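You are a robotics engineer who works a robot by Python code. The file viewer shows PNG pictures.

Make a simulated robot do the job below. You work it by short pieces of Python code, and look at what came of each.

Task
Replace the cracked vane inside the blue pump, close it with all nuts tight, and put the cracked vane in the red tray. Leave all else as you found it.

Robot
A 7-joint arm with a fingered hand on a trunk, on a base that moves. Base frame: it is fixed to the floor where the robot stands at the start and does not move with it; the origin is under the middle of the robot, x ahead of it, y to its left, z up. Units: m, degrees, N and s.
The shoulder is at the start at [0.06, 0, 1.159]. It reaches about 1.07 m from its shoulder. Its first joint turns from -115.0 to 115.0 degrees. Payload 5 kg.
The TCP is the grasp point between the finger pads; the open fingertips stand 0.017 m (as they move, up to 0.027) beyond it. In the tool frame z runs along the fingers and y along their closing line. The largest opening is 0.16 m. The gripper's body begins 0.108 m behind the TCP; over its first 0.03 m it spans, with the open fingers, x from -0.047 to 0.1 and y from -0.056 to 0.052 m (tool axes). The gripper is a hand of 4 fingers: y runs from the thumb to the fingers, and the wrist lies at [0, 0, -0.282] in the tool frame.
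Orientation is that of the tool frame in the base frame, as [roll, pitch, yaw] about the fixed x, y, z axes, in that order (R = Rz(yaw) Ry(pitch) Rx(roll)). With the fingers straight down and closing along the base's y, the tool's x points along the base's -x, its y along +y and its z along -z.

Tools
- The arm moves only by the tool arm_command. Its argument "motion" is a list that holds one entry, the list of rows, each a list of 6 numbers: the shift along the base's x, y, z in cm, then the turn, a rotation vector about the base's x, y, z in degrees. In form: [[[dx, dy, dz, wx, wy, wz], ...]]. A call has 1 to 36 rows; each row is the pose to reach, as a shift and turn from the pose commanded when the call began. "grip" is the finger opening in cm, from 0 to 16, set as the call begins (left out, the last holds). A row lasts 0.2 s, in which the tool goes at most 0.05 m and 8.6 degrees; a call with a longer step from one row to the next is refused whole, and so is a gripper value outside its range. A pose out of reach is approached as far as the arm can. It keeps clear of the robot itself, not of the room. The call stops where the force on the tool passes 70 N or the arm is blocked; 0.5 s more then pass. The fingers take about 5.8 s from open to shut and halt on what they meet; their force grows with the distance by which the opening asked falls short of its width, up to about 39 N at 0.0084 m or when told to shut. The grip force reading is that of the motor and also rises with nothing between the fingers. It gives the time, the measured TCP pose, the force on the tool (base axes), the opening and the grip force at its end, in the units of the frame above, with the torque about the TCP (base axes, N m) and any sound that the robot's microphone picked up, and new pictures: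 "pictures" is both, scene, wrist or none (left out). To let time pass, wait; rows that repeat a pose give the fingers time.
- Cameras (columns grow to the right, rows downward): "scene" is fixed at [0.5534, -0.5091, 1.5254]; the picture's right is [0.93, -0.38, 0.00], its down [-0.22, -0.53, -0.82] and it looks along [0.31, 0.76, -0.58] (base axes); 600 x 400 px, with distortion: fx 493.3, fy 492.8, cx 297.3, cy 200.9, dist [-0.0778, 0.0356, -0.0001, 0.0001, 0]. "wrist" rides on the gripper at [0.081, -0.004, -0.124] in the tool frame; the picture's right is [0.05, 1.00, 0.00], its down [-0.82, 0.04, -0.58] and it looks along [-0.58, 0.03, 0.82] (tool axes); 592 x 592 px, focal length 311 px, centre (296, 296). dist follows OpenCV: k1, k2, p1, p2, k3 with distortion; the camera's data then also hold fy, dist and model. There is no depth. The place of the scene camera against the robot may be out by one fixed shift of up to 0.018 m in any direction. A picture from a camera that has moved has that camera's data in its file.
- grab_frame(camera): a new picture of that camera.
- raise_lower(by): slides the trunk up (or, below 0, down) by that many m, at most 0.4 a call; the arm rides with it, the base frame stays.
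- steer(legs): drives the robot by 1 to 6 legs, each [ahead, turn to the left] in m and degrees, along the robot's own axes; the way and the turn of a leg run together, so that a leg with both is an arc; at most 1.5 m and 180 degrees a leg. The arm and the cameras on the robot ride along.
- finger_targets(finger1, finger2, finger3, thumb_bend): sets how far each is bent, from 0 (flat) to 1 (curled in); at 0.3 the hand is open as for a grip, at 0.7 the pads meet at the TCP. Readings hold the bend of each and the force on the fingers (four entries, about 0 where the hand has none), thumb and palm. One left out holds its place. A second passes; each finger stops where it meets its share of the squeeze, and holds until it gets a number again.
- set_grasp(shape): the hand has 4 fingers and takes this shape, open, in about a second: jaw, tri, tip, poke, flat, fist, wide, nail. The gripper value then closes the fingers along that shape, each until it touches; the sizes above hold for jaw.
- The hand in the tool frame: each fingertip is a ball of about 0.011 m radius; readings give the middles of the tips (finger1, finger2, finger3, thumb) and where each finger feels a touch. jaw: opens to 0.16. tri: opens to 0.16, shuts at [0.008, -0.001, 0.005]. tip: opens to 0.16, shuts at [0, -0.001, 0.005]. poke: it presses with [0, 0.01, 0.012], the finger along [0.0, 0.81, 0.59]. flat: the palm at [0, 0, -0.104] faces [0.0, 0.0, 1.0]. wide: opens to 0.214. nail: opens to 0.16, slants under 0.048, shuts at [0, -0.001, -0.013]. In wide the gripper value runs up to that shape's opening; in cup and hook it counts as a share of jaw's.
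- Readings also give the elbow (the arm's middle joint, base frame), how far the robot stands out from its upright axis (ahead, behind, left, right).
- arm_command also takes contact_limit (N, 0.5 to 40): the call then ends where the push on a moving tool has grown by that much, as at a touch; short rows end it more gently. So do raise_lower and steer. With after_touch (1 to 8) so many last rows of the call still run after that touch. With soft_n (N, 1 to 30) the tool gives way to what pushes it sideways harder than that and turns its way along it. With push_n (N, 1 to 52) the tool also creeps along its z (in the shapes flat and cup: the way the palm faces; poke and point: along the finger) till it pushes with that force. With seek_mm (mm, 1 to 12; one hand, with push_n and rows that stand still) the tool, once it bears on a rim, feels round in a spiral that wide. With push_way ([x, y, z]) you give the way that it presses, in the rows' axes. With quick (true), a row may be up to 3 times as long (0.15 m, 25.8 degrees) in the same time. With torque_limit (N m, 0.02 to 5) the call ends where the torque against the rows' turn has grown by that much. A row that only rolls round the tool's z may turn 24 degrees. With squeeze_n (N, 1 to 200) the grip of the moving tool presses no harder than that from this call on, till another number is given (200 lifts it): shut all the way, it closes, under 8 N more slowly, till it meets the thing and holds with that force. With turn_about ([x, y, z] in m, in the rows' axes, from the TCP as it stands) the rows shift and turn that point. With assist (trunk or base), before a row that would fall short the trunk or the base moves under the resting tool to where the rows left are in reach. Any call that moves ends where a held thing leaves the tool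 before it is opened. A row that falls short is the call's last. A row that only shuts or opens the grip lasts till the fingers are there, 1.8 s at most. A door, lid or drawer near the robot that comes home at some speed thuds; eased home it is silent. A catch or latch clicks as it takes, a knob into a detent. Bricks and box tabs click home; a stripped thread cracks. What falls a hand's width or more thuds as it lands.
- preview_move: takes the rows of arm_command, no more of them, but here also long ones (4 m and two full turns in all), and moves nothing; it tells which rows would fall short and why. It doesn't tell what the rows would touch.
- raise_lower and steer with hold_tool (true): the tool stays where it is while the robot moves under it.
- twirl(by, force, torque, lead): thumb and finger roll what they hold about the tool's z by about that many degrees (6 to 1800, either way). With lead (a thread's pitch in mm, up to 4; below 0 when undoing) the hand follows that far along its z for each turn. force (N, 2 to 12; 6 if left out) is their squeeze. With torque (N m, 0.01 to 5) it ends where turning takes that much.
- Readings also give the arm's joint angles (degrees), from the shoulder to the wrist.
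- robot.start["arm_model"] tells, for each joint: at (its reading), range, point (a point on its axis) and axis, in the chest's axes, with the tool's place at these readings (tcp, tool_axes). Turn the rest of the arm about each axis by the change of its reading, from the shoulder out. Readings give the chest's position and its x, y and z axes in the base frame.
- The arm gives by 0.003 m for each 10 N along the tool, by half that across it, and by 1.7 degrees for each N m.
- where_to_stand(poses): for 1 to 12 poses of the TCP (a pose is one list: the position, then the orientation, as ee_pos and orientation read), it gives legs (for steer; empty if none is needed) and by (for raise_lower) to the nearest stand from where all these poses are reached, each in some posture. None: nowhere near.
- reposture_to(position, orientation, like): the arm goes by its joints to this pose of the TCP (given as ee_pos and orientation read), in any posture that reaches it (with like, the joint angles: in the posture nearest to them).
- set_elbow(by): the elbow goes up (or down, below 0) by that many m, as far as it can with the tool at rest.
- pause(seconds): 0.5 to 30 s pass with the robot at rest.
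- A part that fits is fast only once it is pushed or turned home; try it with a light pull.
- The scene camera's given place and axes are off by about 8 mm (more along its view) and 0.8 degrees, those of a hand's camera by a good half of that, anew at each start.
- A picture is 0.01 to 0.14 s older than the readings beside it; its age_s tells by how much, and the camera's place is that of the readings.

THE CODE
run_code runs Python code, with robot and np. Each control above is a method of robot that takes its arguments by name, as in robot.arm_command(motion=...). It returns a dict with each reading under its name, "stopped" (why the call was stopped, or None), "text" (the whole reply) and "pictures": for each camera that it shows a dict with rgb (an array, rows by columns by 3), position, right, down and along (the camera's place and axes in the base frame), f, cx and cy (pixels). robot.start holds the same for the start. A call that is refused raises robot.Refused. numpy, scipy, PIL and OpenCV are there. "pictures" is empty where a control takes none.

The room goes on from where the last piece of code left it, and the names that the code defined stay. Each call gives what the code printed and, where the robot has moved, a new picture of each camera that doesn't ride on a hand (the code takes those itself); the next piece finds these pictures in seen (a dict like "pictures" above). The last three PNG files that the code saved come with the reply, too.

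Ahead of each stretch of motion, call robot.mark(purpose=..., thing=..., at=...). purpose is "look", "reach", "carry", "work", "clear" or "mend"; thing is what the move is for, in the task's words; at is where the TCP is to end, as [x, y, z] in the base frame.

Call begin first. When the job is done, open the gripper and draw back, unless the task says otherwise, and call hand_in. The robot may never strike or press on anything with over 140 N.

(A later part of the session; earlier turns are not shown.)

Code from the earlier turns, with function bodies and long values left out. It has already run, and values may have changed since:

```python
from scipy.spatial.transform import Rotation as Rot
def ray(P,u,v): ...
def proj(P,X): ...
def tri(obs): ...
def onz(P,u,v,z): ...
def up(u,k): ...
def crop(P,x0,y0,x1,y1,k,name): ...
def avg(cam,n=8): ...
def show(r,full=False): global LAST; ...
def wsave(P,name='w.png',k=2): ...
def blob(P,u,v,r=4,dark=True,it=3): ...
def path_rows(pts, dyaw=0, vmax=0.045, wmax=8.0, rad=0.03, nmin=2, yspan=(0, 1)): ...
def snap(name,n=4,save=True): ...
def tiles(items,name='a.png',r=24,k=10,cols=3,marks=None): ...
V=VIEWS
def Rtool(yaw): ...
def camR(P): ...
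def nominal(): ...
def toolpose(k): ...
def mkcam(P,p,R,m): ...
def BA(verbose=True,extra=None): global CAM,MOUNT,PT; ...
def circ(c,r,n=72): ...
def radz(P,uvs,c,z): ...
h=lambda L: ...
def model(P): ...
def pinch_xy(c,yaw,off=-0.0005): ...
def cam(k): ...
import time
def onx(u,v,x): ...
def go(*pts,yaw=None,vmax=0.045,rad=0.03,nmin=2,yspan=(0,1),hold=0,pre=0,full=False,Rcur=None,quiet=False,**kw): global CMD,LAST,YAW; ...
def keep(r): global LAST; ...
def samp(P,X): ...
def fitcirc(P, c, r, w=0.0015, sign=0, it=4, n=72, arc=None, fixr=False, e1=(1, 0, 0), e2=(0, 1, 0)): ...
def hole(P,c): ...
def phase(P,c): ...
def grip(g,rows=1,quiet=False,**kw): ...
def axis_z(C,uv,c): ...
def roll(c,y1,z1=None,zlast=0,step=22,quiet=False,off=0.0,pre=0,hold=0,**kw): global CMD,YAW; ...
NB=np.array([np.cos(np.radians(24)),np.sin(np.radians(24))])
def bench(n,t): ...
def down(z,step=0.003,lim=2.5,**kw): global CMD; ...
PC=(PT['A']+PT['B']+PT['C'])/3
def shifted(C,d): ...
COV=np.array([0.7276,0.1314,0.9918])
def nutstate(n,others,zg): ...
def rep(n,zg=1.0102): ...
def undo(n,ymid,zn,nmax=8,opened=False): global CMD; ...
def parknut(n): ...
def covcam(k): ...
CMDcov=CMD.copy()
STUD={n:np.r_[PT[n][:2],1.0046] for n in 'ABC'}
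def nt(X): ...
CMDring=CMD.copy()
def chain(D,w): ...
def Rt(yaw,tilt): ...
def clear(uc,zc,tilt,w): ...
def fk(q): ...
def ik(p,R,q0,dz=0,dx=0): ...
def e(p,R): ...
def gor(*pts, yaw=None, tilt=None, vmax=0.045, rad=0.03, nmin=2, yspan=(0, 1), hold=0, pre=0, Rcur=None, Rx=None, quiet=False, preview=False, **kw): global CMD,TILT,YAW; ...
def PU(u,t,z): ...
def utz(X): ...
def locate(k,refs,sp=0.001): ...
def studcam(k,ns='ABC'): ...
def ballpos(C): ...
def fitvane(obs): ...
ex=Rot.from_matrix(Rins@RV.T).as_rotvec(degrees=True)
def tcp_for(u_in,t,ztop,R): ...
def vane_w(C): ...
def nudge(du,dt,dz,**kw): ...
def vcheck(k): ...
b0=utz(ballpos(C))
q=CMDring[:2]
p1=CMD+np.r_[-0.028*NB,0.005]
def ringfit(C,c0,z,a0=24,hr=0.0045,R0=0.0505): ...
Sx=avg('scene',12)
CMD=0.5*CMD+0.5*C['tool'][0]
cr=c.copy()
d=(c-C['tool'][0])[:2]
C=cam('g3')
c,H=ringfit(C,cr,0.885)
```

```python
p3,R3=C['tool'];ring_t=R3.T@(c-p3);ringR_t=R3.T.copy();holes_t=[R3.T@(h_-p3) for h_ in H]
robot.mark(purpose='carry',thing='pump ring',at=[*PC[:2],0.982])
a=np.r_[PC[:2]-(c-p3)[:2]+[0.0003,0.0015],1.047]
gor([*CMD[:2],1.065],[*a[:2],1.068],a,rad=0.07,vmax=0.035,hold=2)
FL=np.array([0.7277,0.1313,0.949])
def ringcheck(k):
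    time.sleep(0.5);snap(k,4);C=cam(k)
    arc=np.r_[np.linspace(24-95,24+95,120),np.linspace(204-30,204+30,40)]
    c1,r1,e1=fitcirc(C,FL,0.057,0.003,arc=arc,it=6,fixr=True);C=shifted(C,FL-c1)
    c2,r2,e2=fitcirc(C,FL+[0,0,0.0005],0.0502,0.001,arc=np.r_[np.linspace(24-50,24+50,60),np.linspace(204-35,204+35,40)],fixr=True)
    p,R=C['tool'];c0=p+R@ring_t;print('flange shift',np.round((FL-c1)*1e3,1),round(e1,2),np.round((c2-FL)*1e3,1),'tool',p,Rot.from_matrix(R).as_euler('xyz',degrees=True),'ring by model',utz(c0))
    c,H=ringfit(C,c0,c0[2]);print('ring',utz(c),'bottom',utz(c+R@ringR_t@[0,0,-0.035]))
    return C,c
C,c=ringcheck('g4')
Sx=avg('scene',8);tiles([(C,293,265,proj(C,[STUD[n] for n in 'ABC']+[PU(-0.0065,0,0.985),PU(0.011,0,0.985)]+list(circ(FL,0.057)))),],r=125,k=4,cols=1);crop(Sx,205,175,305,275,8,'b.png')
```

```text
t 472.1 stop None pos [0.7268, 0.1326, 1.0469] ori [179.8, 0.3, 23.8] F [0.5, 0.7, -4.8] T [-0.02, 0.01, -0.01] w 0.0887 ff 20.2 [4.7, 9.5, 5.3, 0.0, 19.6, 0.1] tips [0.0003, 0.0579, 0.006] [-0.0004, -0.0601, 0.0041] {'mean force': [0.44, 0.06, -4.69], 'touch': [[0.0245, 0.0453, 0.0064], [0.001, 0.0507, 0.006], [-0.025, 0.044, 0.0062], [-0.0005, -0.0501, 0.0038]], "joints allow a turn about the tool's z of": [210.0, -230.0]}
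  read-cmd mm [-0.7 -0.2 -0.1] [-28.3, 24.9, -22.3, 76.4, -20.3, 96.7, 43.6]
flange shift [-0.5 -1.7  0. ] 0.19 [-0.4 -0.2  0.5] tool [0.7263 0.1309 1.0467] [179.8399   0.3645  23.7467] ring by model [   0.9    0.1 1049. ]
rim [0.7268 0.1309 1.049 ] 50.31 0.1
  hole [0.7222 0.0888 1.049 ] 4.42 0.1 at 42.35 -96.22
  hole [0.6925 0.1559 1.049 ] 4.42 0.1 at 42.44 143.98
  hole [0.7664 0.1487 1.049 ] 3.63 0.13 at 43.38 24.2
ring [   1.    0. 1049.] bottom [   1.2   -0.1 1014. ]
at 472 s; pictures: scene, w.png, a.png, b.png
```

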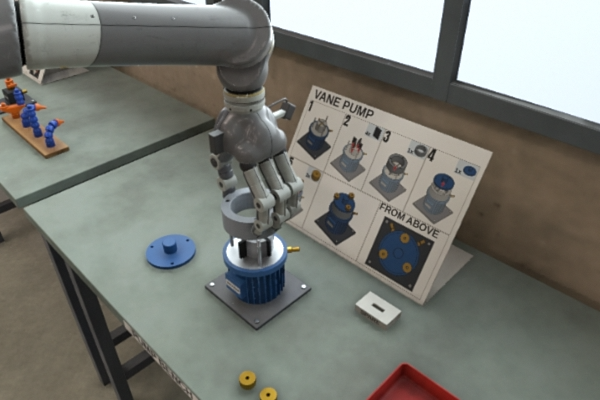

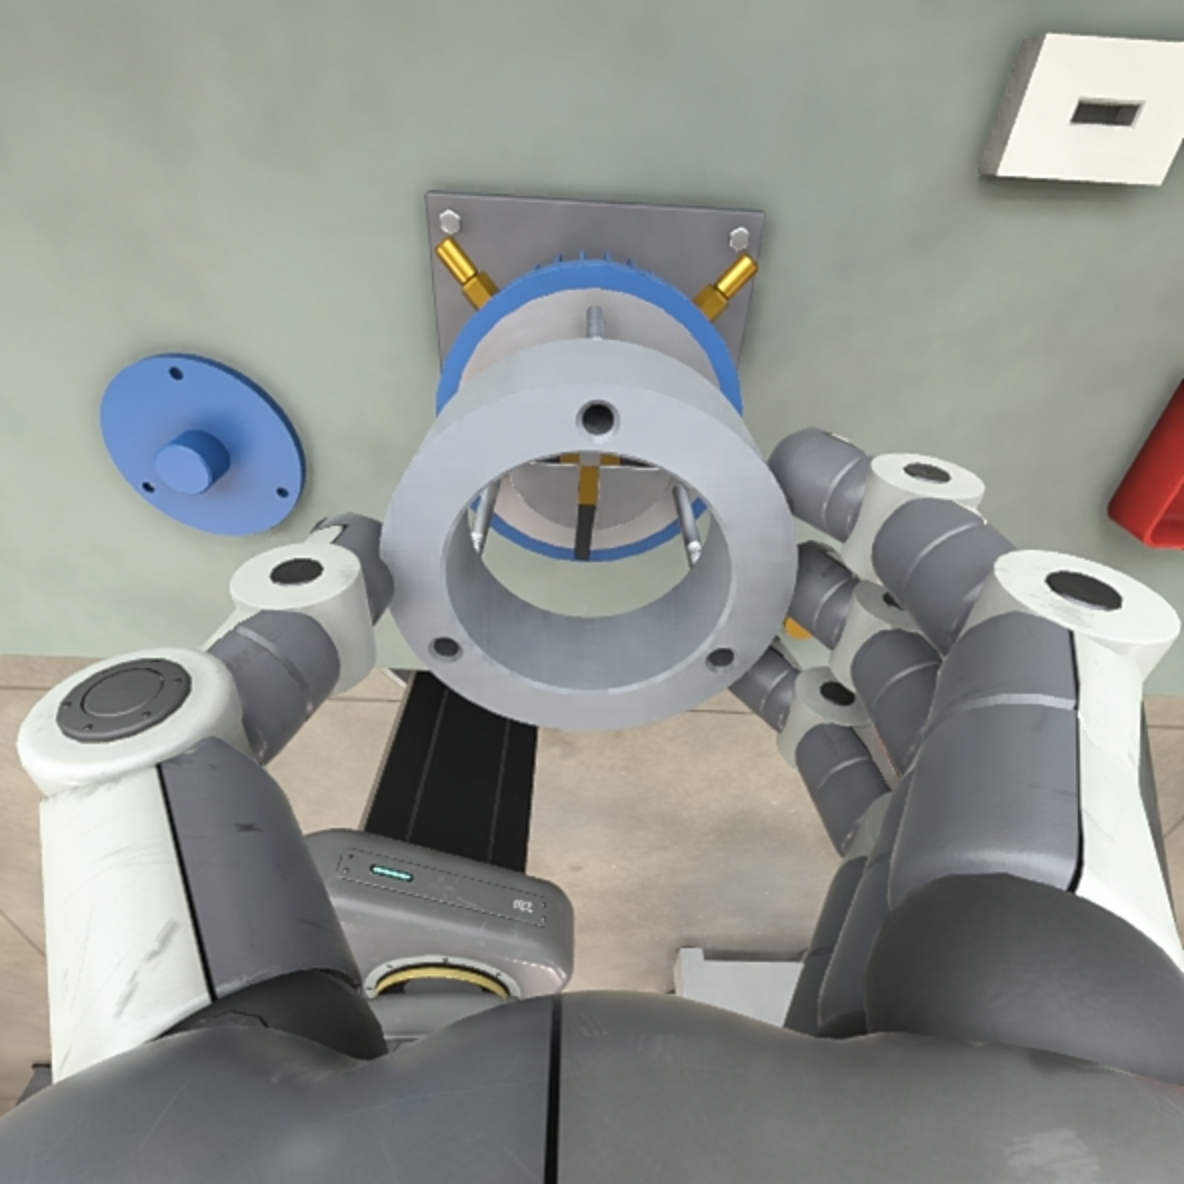

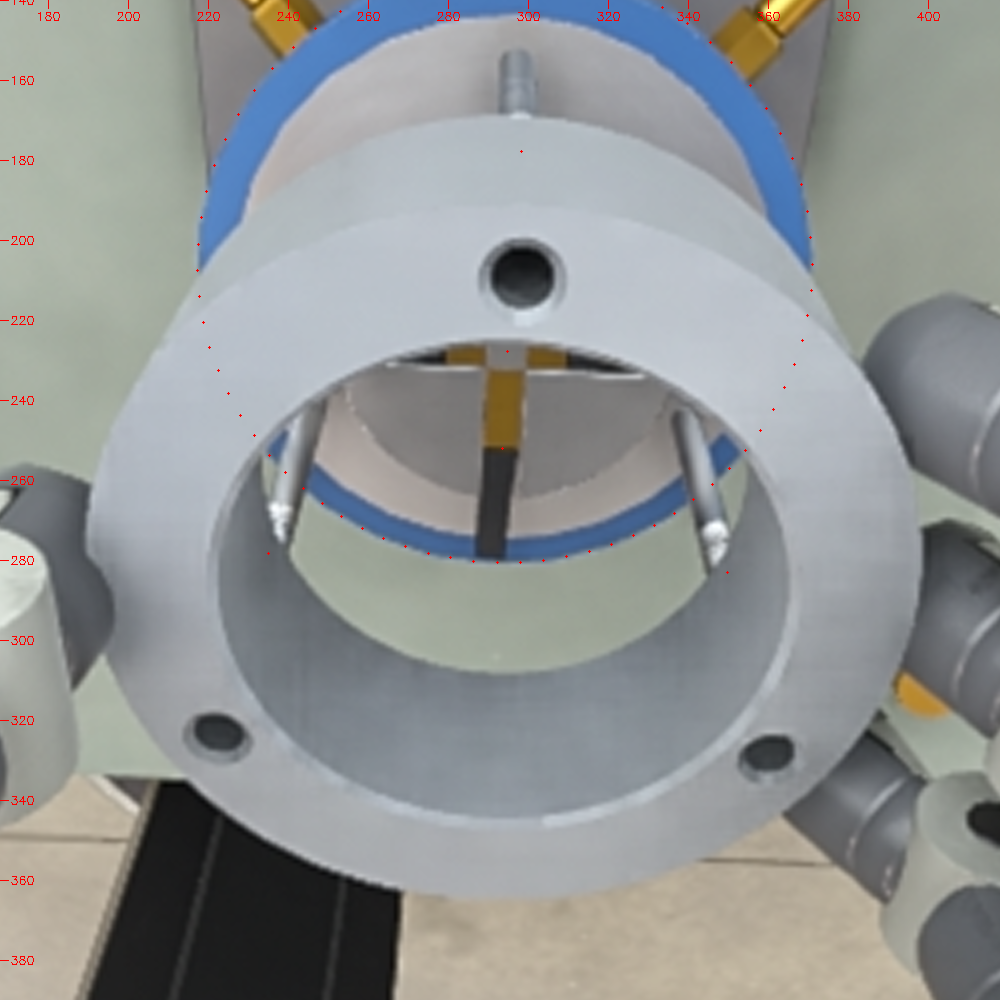

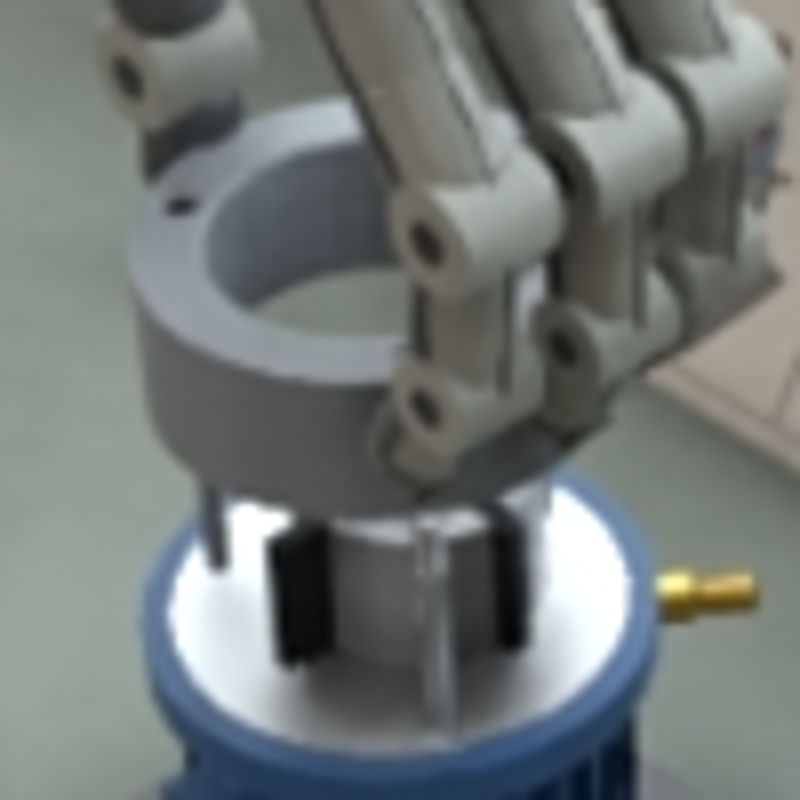

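```python
p1=CMD+np.r_[0.9*NB,-5]*1e-3
gor(p1,p1+[0,0,-0.015],vmax=0.0025,rad=0.001,contact_limit=5,Rcur=C['tool'][1]@R3.T@Rt(24,0),yspan=(0,0.3))
C,c=ringcheck('g5')
```

```text
t 474.4 stop None pos [0.7277, 0.133, 1.0272] ori [-179.8, 0.1, 23.6] F [-2.2, -0.6, -3.0] T [-0.02, 0.03, 0.03] w 0.0886 ff 19.7 [4.7, 9.5, 5.6, 0.0, 19.7, 0.1] tips [0.0003, 0.0579, 0.006] [-0.0004, -0.0601, 0.0041] {'touch': [[0.0243, 0.0437, 0.0061], [-0.0008, 0.051, 0.0059], [-0.0254, 0.0436, 0.0059], [0.0001, -0.0502, 0.0039]], "joints allow a turn about the tool's z of": [210.0, -230.0]}
  read-cmd mm [-0.7 -0.1  0.2] [-28.1, 25.3, -22.1, 78.8, -18.2, 92.9, 44.8]
flange shift [-0.2 -1.6  0. ] 0.23 [-0.3 -0.   0.5] tool [0.7278 0.1313 1.027 ] [-179.778     0.0906   23.6496] ring by model [  -0.5   -0.2 1029.4]
rim [0.7282 0.1313 1.0294] 50.34 0.1
  hole [0.7238 0.0892 1.0294] 4.52 0.1 at 42.37 -95.99
  hole [0.6937 0.1562 1.0294] 4.46 0.09 at 42.52 144.16
  hole [0.7677 0.1491 1.0294] 3.62 0.16 at 43.38 24.26
ring [  -0.4   -0.1 1029.4] bottom [ -0.4  -0.  994.4]
at 474 s; pictures: scene, w.png
```

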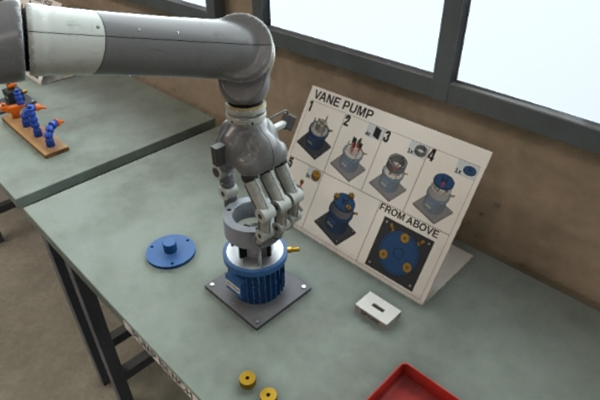

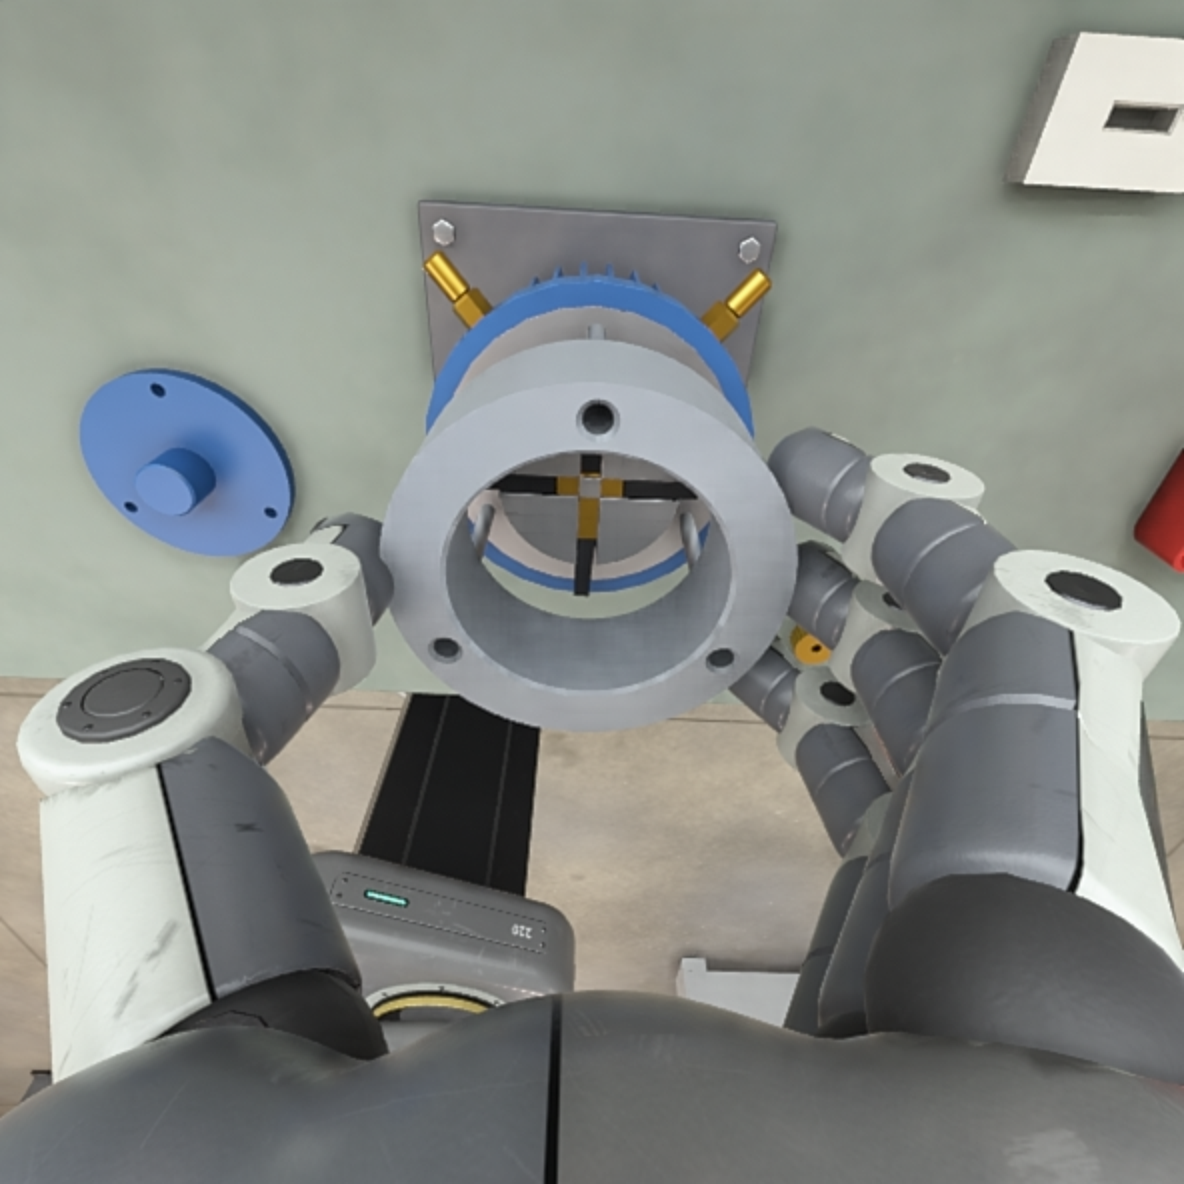

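```python
p1=CMD+np.r_[-0.8*NB,-3]*1e-3
r=gor(p1,[*p1[:2],0.978],vmax=0.004,rad=0.001,contact_limit=6)
if r['stopped']:CMD[2]=r['ee_pos'][2]
C,c=ringcheck('g6')
```

```text
t 478.5 stop stopped in row 17: the force on the tool changed by as much as was asked; the commanded pose now lies on the row's line, as far along as the tool got pos [0.7262, 0.1314, 0.9822] ori [-179.8, 0.0, 23.6] F [-0.3, -0.2, -1.1] T [-0.03, -0.05, -0.02] w 0.0887 ff 20.0 [5.2, 10.0, 5.5, 0.0, 20.1, 0.0] tips [0.0003, 0.0579, 0.006] [-0.0004, -0.0601, 0.0041] {'touch': [[0.025, 0.0439, 0.0061], [-0.0005, 0.0499, 0.0064], [-0.0265, 0.0436, 0.0064], [0.0003, -0.0495, 0.0049]], "joints allow a turn about the tool's z of": [210.0, -240.0], 'stopped in row 17': "the force on the tool changed by as much as was asked; the commanded pose now lies on the row's line, as far along as the tool got"}
  read-cmd mm [-1.4 -1.4  4.2] [-28.2, 26.3, -21.6, 83.9, -14.7, 85.0, 47.5]
flange shift [ 0.1 -1.   0. ] 0.29 [-0.1  0.3  0.5] tool [0.7268 0.1309 0.982 ] [-179.843     0.0182   23.67  ] ring by model [  0.5  -0.1 984.4]
rim [0.7271 0.1311 0.9844] 50.26 0.1
  hole [0.7227 0.0889 0.9844] 4.54 0.1 at 42.37 -95.98
  hole [0.6928 0.156  0.9844] 4.52 0.07 at 42.44 144.0
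  hole [0.7657 0.1482 0.9844] 4.59 0.06 at 42.25 23.99
ring [  0.6   0.1 984.4] bottom [  0.6   0.1 949.4]
at 479 s; pictures: scene, w.png
```

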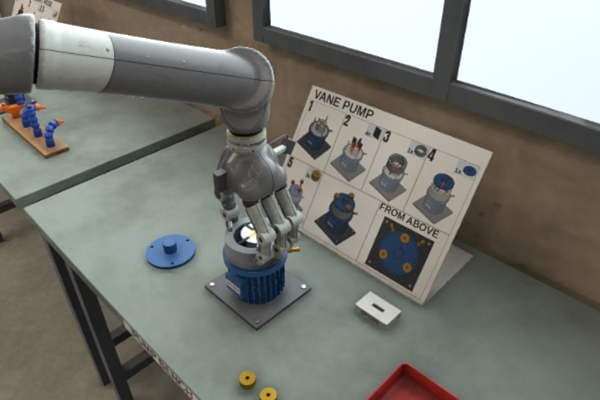

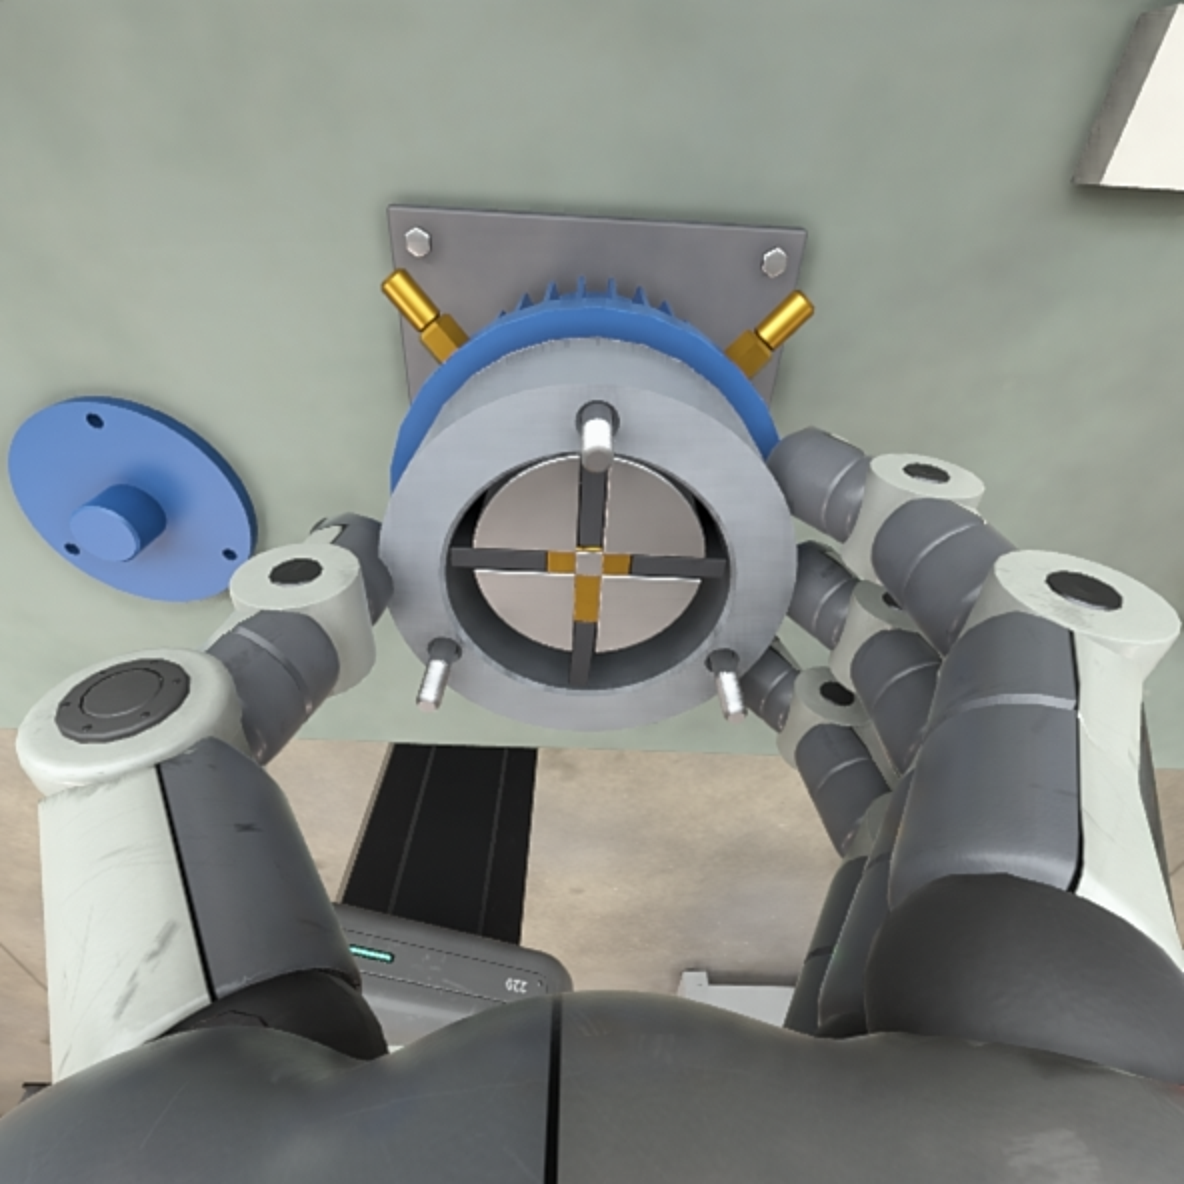

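```python
robot.mark(purpose='clear',thing='pump ring',at=[*CMD[:2],1.05])
grip(12,quiet=True)
gor([*CMD[:2],1.05],vmax=0.025,quiet=True)
keep(robot.set_grasp(shape='tip'));snap('g7',4,False)
q=CMDcov[:2]
robot.mark(purpose='reach',thing='pump cover',at=[*q,0.877])
gor([*q,1.04],[*q,0.905],yaw=84,rad=0.07,vmax=0.03,nmin=21,grip=3.6,hold=2,yspan=(0,0.8))
time.sleep(0.5);snap('h1',4);C=cam('h1')
c,H=ringfit(C,q,0.856,hr=0.0034,R0=0.0508);print(C['tool'][0])
Sx=avg('scene',12)
tiles([(V['g7'],296,235)],r=90,k=5,cols=1);tiles([(Sx,254,240),(V['Sopen'],254,240)],r=42,k=8,cols=2,name='b.png')
```

```text
t 486.8 stop None pos [0.5886, 0.2968, 0.9043] ori [-179.9, -0.4, 83.6] F [-0.3, -0.4, 0.2] T [0.0, -0.03, 0.01] w 0.0352 ff 0.0 [0.0, 0.0, 0.0, 0.1, 0.0, 0.1] tips [0.0003, 0.0292, 0.0067] [-0.0001, -0.0304, 0.004] {'mean force': [0.3, 0.31, -0.03], "joints allow a turn about the tool's z of": [260.0, -220.0]}
  read-cmd mm [-2.1  0.9 -0.7] [-38.3, 20.7, -5.6, 102.8, -15.3, 66.3, 20.1]
rim [0.5903 0.2979 0.856 ] 50.71 0.18
  hole [0.5861 0.2553 0.856 ] 3.24 0.08 at 42.84 -95.62
  hole [0.5556 0.3225 0.856 ] 3.28 0.05 at 42.52 144.71
  hole [0.6293 0.3153 0.856 ] 3.28 0.05 at 42.67 24.02
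[0.5892 0.2962 0.9038]
at 487 s; pictures: scene, w.png, a.png, b.png
```

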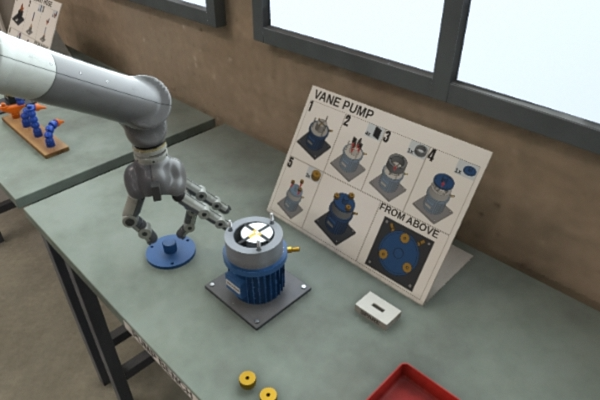

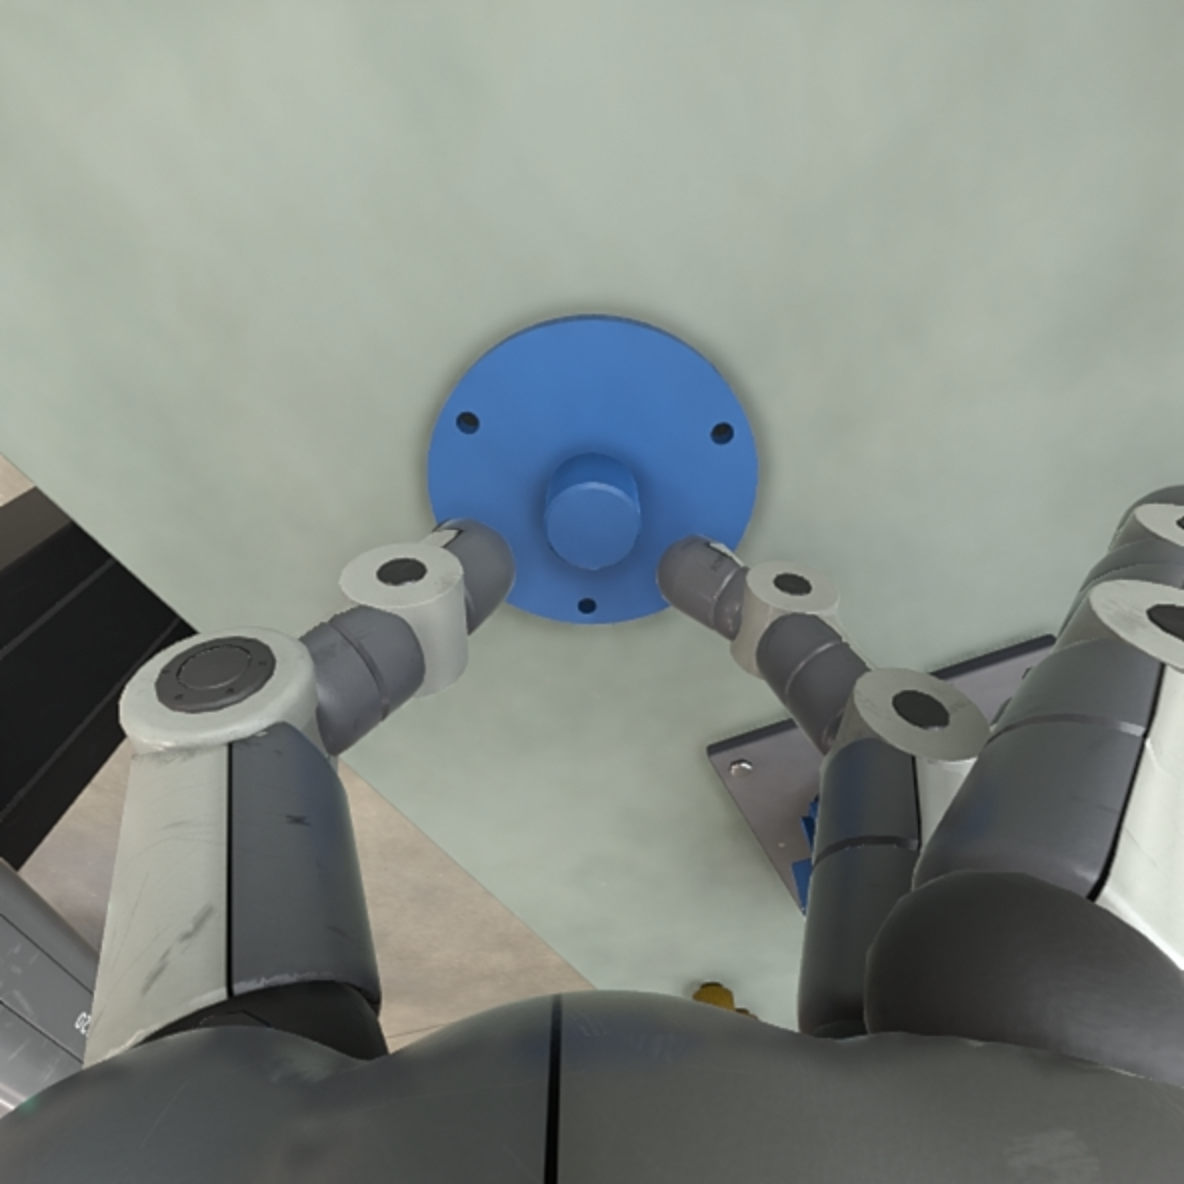

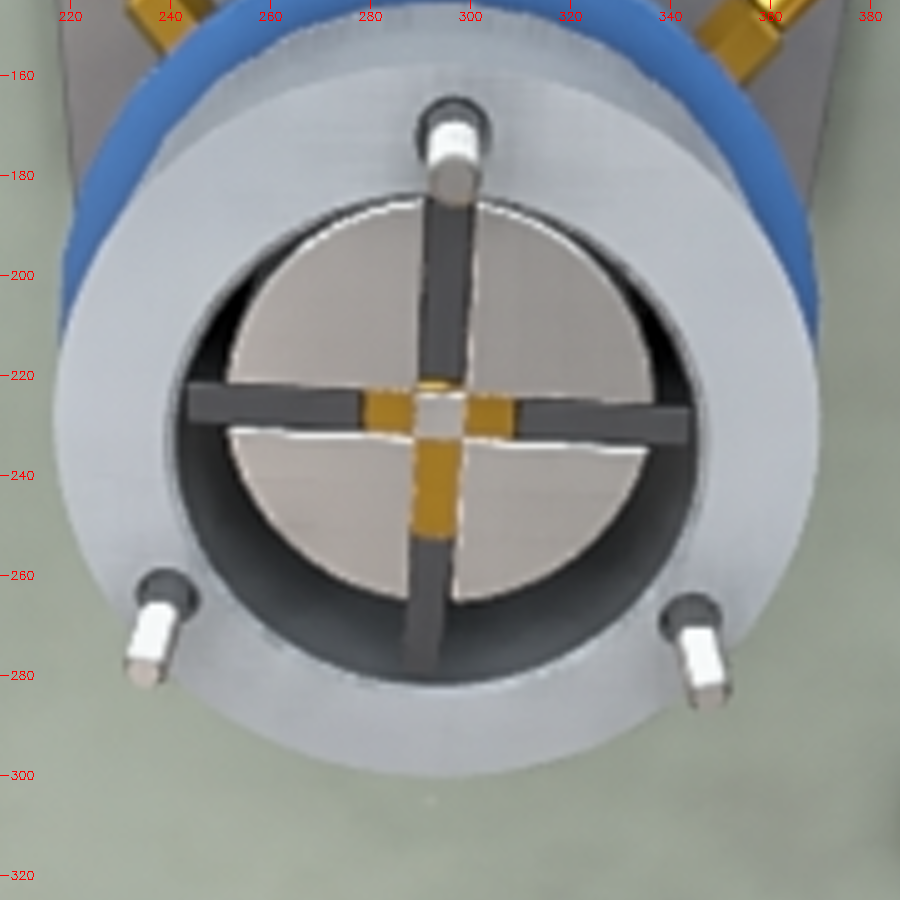

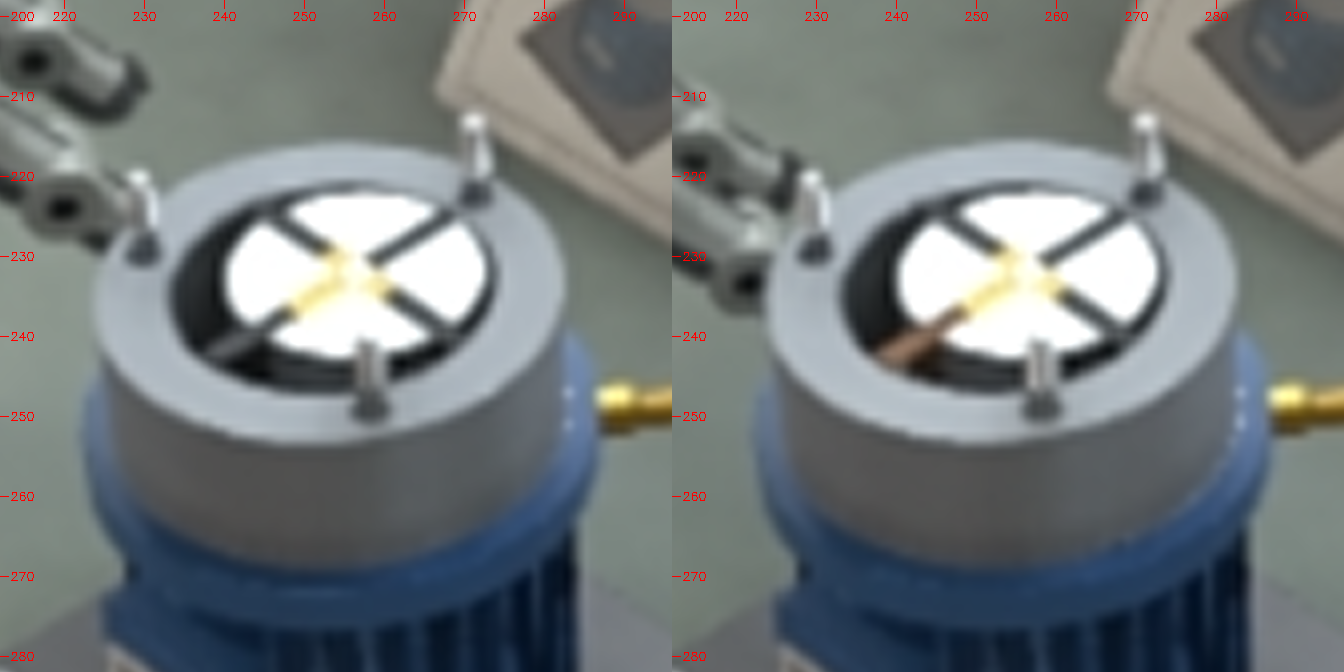

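```python
CMD=0.3*CMD+0.7*C['tool'][0];cc=c.copy()
gor([*cc[:2],0.893],[*cc[:2],0.8772],vmax=0.008,rad=0.004,hold=1,Rcur=C['tool'][1],grip=3.3)
time.sleep(0.5);snap('h2',4,False);C=cam('h2');c,H=ringfit(C,cc,0.856,hr=0.0033,R0=0.0508);d=(np.mean(H,0)-C['tool'][0])[:2];print(d*1e3)
assert max(LAST['finger forces'])<4
gor(CMD+np.r_[0.7*d,0],nmin=1,hold=8,grip=0,squeeze_n=15)
time.sleep(0.5);snap('h3',4,False);C=cam('h3');c,H=ringfit(C,cc,0.856,hr=0.0033,R0=0.0508);c=np.mean(H,0);print((c-C['tool'][0])*1e3)
assert LAST['finger_force']>12 and LAST['gripper_width']>0.019
p3,R3=C['tool'];cov_t=R3.T@(c-p3)
robot.mark(purpose='carry',thing='pump cover',at=[*PC[:2],1.0125])
a=np.r_[PC[:2]-(c-p3)[:2]+[0.0003,0.0015],1.038]
gor([*CMD[:2],1.05],[*a[:2],1.056],a,rad=0.06,vmax=0.035,hold=2)
def covcheck(k):
    time.sleep(0.5);snap(k,4);C=cam(k)
    c1,r1,e1=fitcirc(C,FL,0.057,0.003,arc=np.linspace(84-85,84+85,140),it=6,fixr=True);C=shifted(C,FL-c1)
    p,R=C['tool'];c0=p+R@cov_t;print('flange shift',np.round((FL-c1)*1e3,1),round(e1,2),'tool',p,Rot.from_matrix(R).as_euler('xyz',degrees=True),'cover by model',utz(c0))
    c,H=ringfit(C,c0,c0[2],hr=0.0033,R0=0.0508);print('cover',utz(c),utz(np.mean(H,0)))
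    return C,np.mean(H,0),H
C,c,H=covcheck('h4')
print('reference, as lifted off:');Ck=cam('k3');c1,_,e1=fitcirc(Ck,FL,0.057,0.003,arc=np.linspace(84-85,84+85,140),it=6,fixr=True);Ck=shifted(Ck,FL-c1);print(utz(fitcirc(Ck,COV,0.0508,0.002,n=180)[0]),e1)
tiles([(C,*proj(C,H[i])[0],proj(C,STUD[n])) for i,n in enumerate('ABC')],r=20,k=10)
```

```text
t 488.5 stop None pos [0.5913, 0.2986, 0.8765] ori [-179.7, 0.1, 84.3] F [-0.7, 0.1, -0.1] T [-0.03, 0.01, -0.04] w 0.0323 ff 0.1 [0.0, 0.0, 0.0, 0.0, 0.0, 0.1] tips [-0.0004, 0.0275, 0.0062] [0.0003, -0.0292, 0.0044] {"joints allow a turn about the tool's z of": [260.0, -220.0]}
  read-cmd mm [ 1.   0.7 -0.7] [-38.4, 23.1, -5.3, 103.5, -14.5, 63.1, 21.0]
rim [0.5918 0.298  0.856 ] 50.69 0.15
  hole [0.5876 0.2553 0.856 ] 3.22 0.05 at 42.84 -95.66
  hole [0.5569 0.3224 0.856 ] 3.32 0.05 at 42.57 145.03
  hole [0.6306 0.3152 0.856 ] 3.3 0.05 at 42.46 24.01
[ 0.5191 -0.7231]
t 491.0 stop None pos [0.5902, 0.2971, 0.878] ori [-179.7, 0.1, 84.3] F [0.0, -0.5, 0.3] T [0.02, 0.01, 0.03] w 0.0236 ff 15.3 [0.0, 12.6, 0.1, 0.1, 12.7, 0.0] tips [-0.0008, 0.0212, 0.0065] [-0.0004, -0.0239, 0.0044] {'mean force': [-0.23, -0.33, 0.05], 'touch': [None, [0.0, 0.0137, 0.005], None, [-0.0005, -0.0145, 0.0043]], "joints allow a turn about the tool's z of": [260.0, -220.0]}
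  read-cmd mm [-0.5 -0.3  0.8] [-38.3, 23.1, -5.3, 103.6, -14.4, 63.0, 20.9]
rim [0.59   0.2971 0.856 ] 50.92 0.19
  hole [0.5861 0.2543 0.856 ] 3.2 0.05 at 43.01 -95.29
  hole [0.5549 0.3215 0.856 ] 3.33 0.05 at 42.75 145.33
  hole [0.629  0.3147 0.856 ] 3.32 0.03 at 42.69 24.27
[ -0.2844  -0.3429 -21.5556]
t 494.5 stop None pos [0.7265, 0.1319, 1.0377] ori [180.0, 0.3, 83.9] F [0.7, -0.4, -2.1] T [-0.02, 0.02, -0.02] w 0.0236 ff 15.0 [0.0, 12.6, 0.0, 0.0, 12.7, 0.0] tips [-0.0008, 0.0212, 0.0065] [-0.0004, -0.0239, 0.0044] {'mean force': [0.08, 0.11, -2.84], 'touch': [None, [0.0, 0.0145, 0.0067], None, [-0.0012, -0.014, 0.0041]], "joints allow a turn about the tool's z of": [270.0, -170.0]}
  read-cmd mm [-1.8 -1.2 -0.3] [-22.2, 24.1, -13.5, 77.8, -23.0, 94.3, -13.0]
flange shift [-0.3 -1.8  0. ] 0.22 tool [0.7266 0.1304 1.0374] [-179.9629    0.3025   83.8799] cover by model [   1.8   -0.7 1015.8]
rim [0.726  0.1308 1.0158] 51.51 0.3
  hole [0.7223 0.0873 1.0158] 3.26 0.09 at 43.59 -94.97
  hole [0.6914 0.1548 1.0158] 3.35 0.08 at 42.14 145.13
  hole [0.7654 0.1478 1.0158] 3.36 0.05 at 42.92 23.41
cover [   1.8    0.2 1015.8] [   1.8   -0.6 1015.8]
reference, as lifted off:
[  0.3   0.4 991.8] 0.23252563111091779
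at 495 s; pictures: scene, w.png, a.png
```

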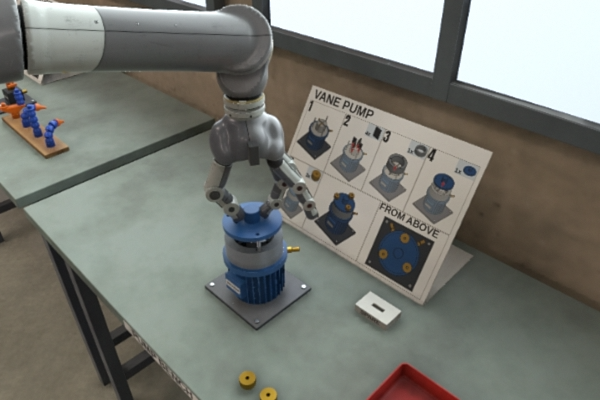

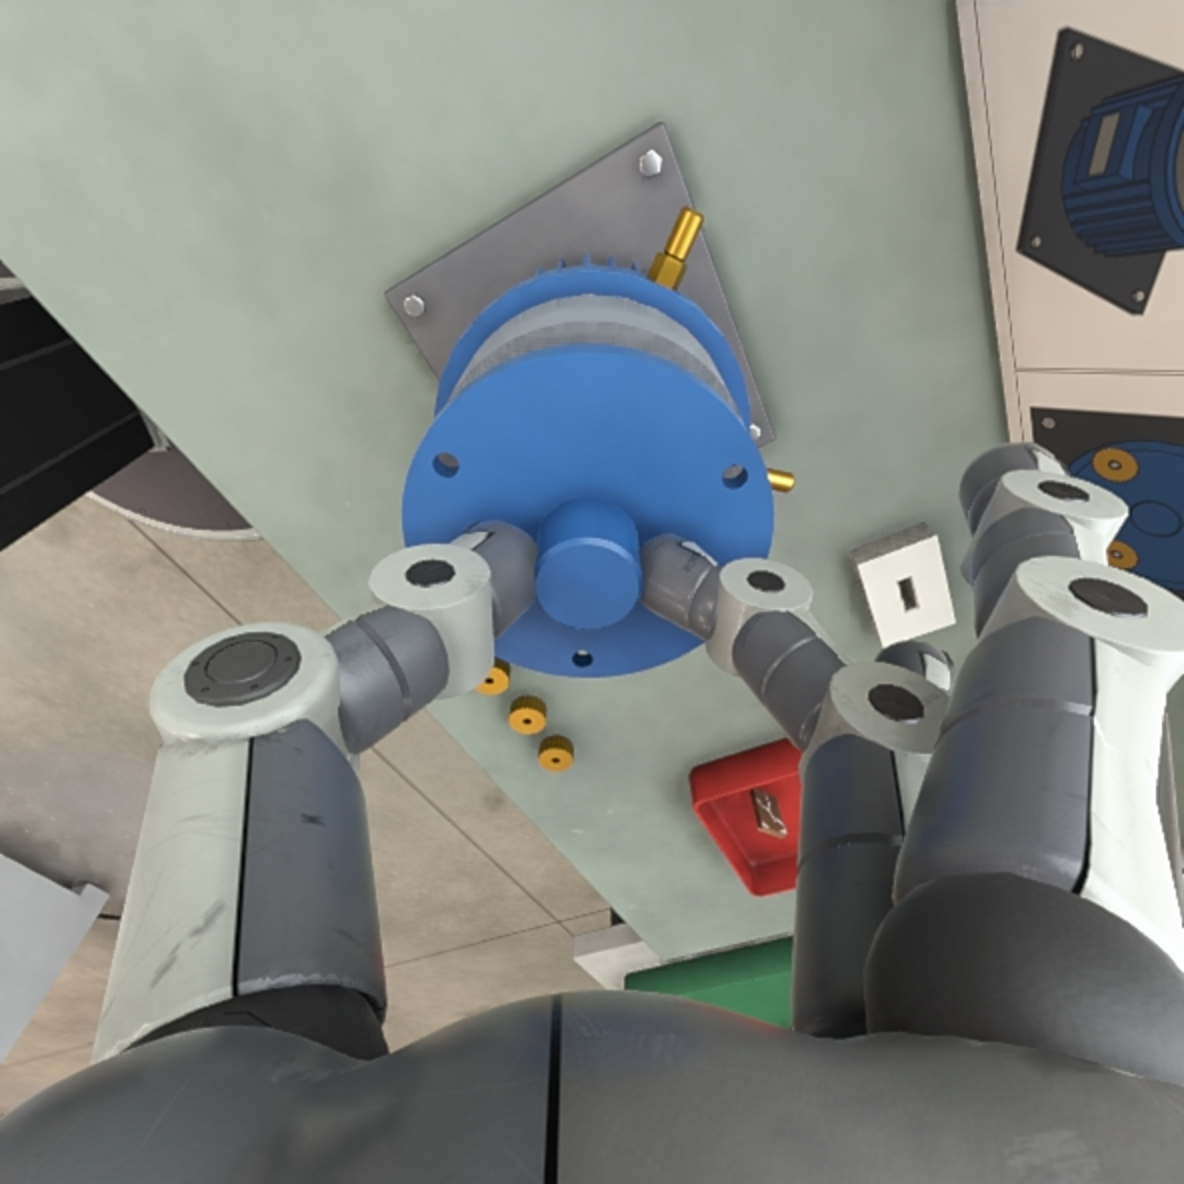

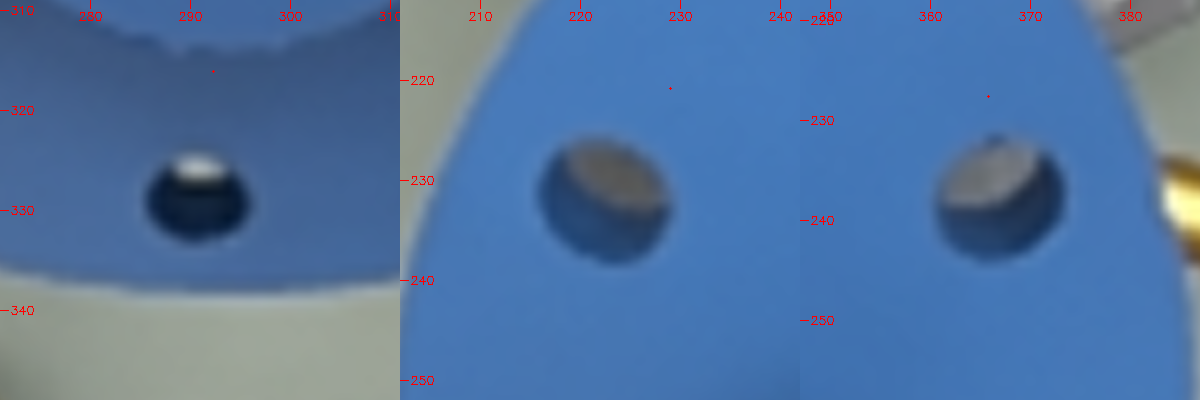

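```python
p1=CMD+np.array([1.1,0.85,-2.5])*1e-3
r=gor(p1,[*p1[:2],1.009],vmax=0.0025,rad=0.001,contact_limit=5,Rx=[0,0,-0.5],yspan=(0,0.15))
if r['stopped']:CMD[2]=r['ee_pos'][2]
time.sleep(0.5);snap('h5',4)
Sx=avg('scene',8);tiles([(Sx,254,240),(V['Scov'],254,240)],r=42,k=8,cols=2,name='b.png')
```

```text
t 497.5 stop stopped in row 12: the force on the tool changed by as much as was asked; the commanded pose now lies on the row's line, as far along as the tool got pos [0.7285, 0.1324, 1.0205] ori [179.9, 0.3, 83.8] F [-2.2, -2.9, -0.6] T [-0.04, 0.01, -0.02] w 0.0232 ff 15.2 [0.0, 12.4, 0.0, 0.0, 14.3, 0.0] tips [-0.0008, 0.0212, 0.0065] [-0.0004, -0.0239, 0.0044] {'touch': [None, [0.0001, 0.0132, 0.0061], None, [-0.0014, -0.0141, 0.0038]], "joints allow a turn about the tool's z of": [270.0, -170.0], 'stopped in row 12': "the force on the tool changed by as much as was asked; the commanded pose now lies on the row's line, as far along as the tool got"}
  read-cmd mm [-0.9 -1.6 11.5] [-22.2, 24.8, -13.2, 79.5, -21.8, 91.2, -11.6]
at 497 s; pictures: scene, w.png, b.png
```

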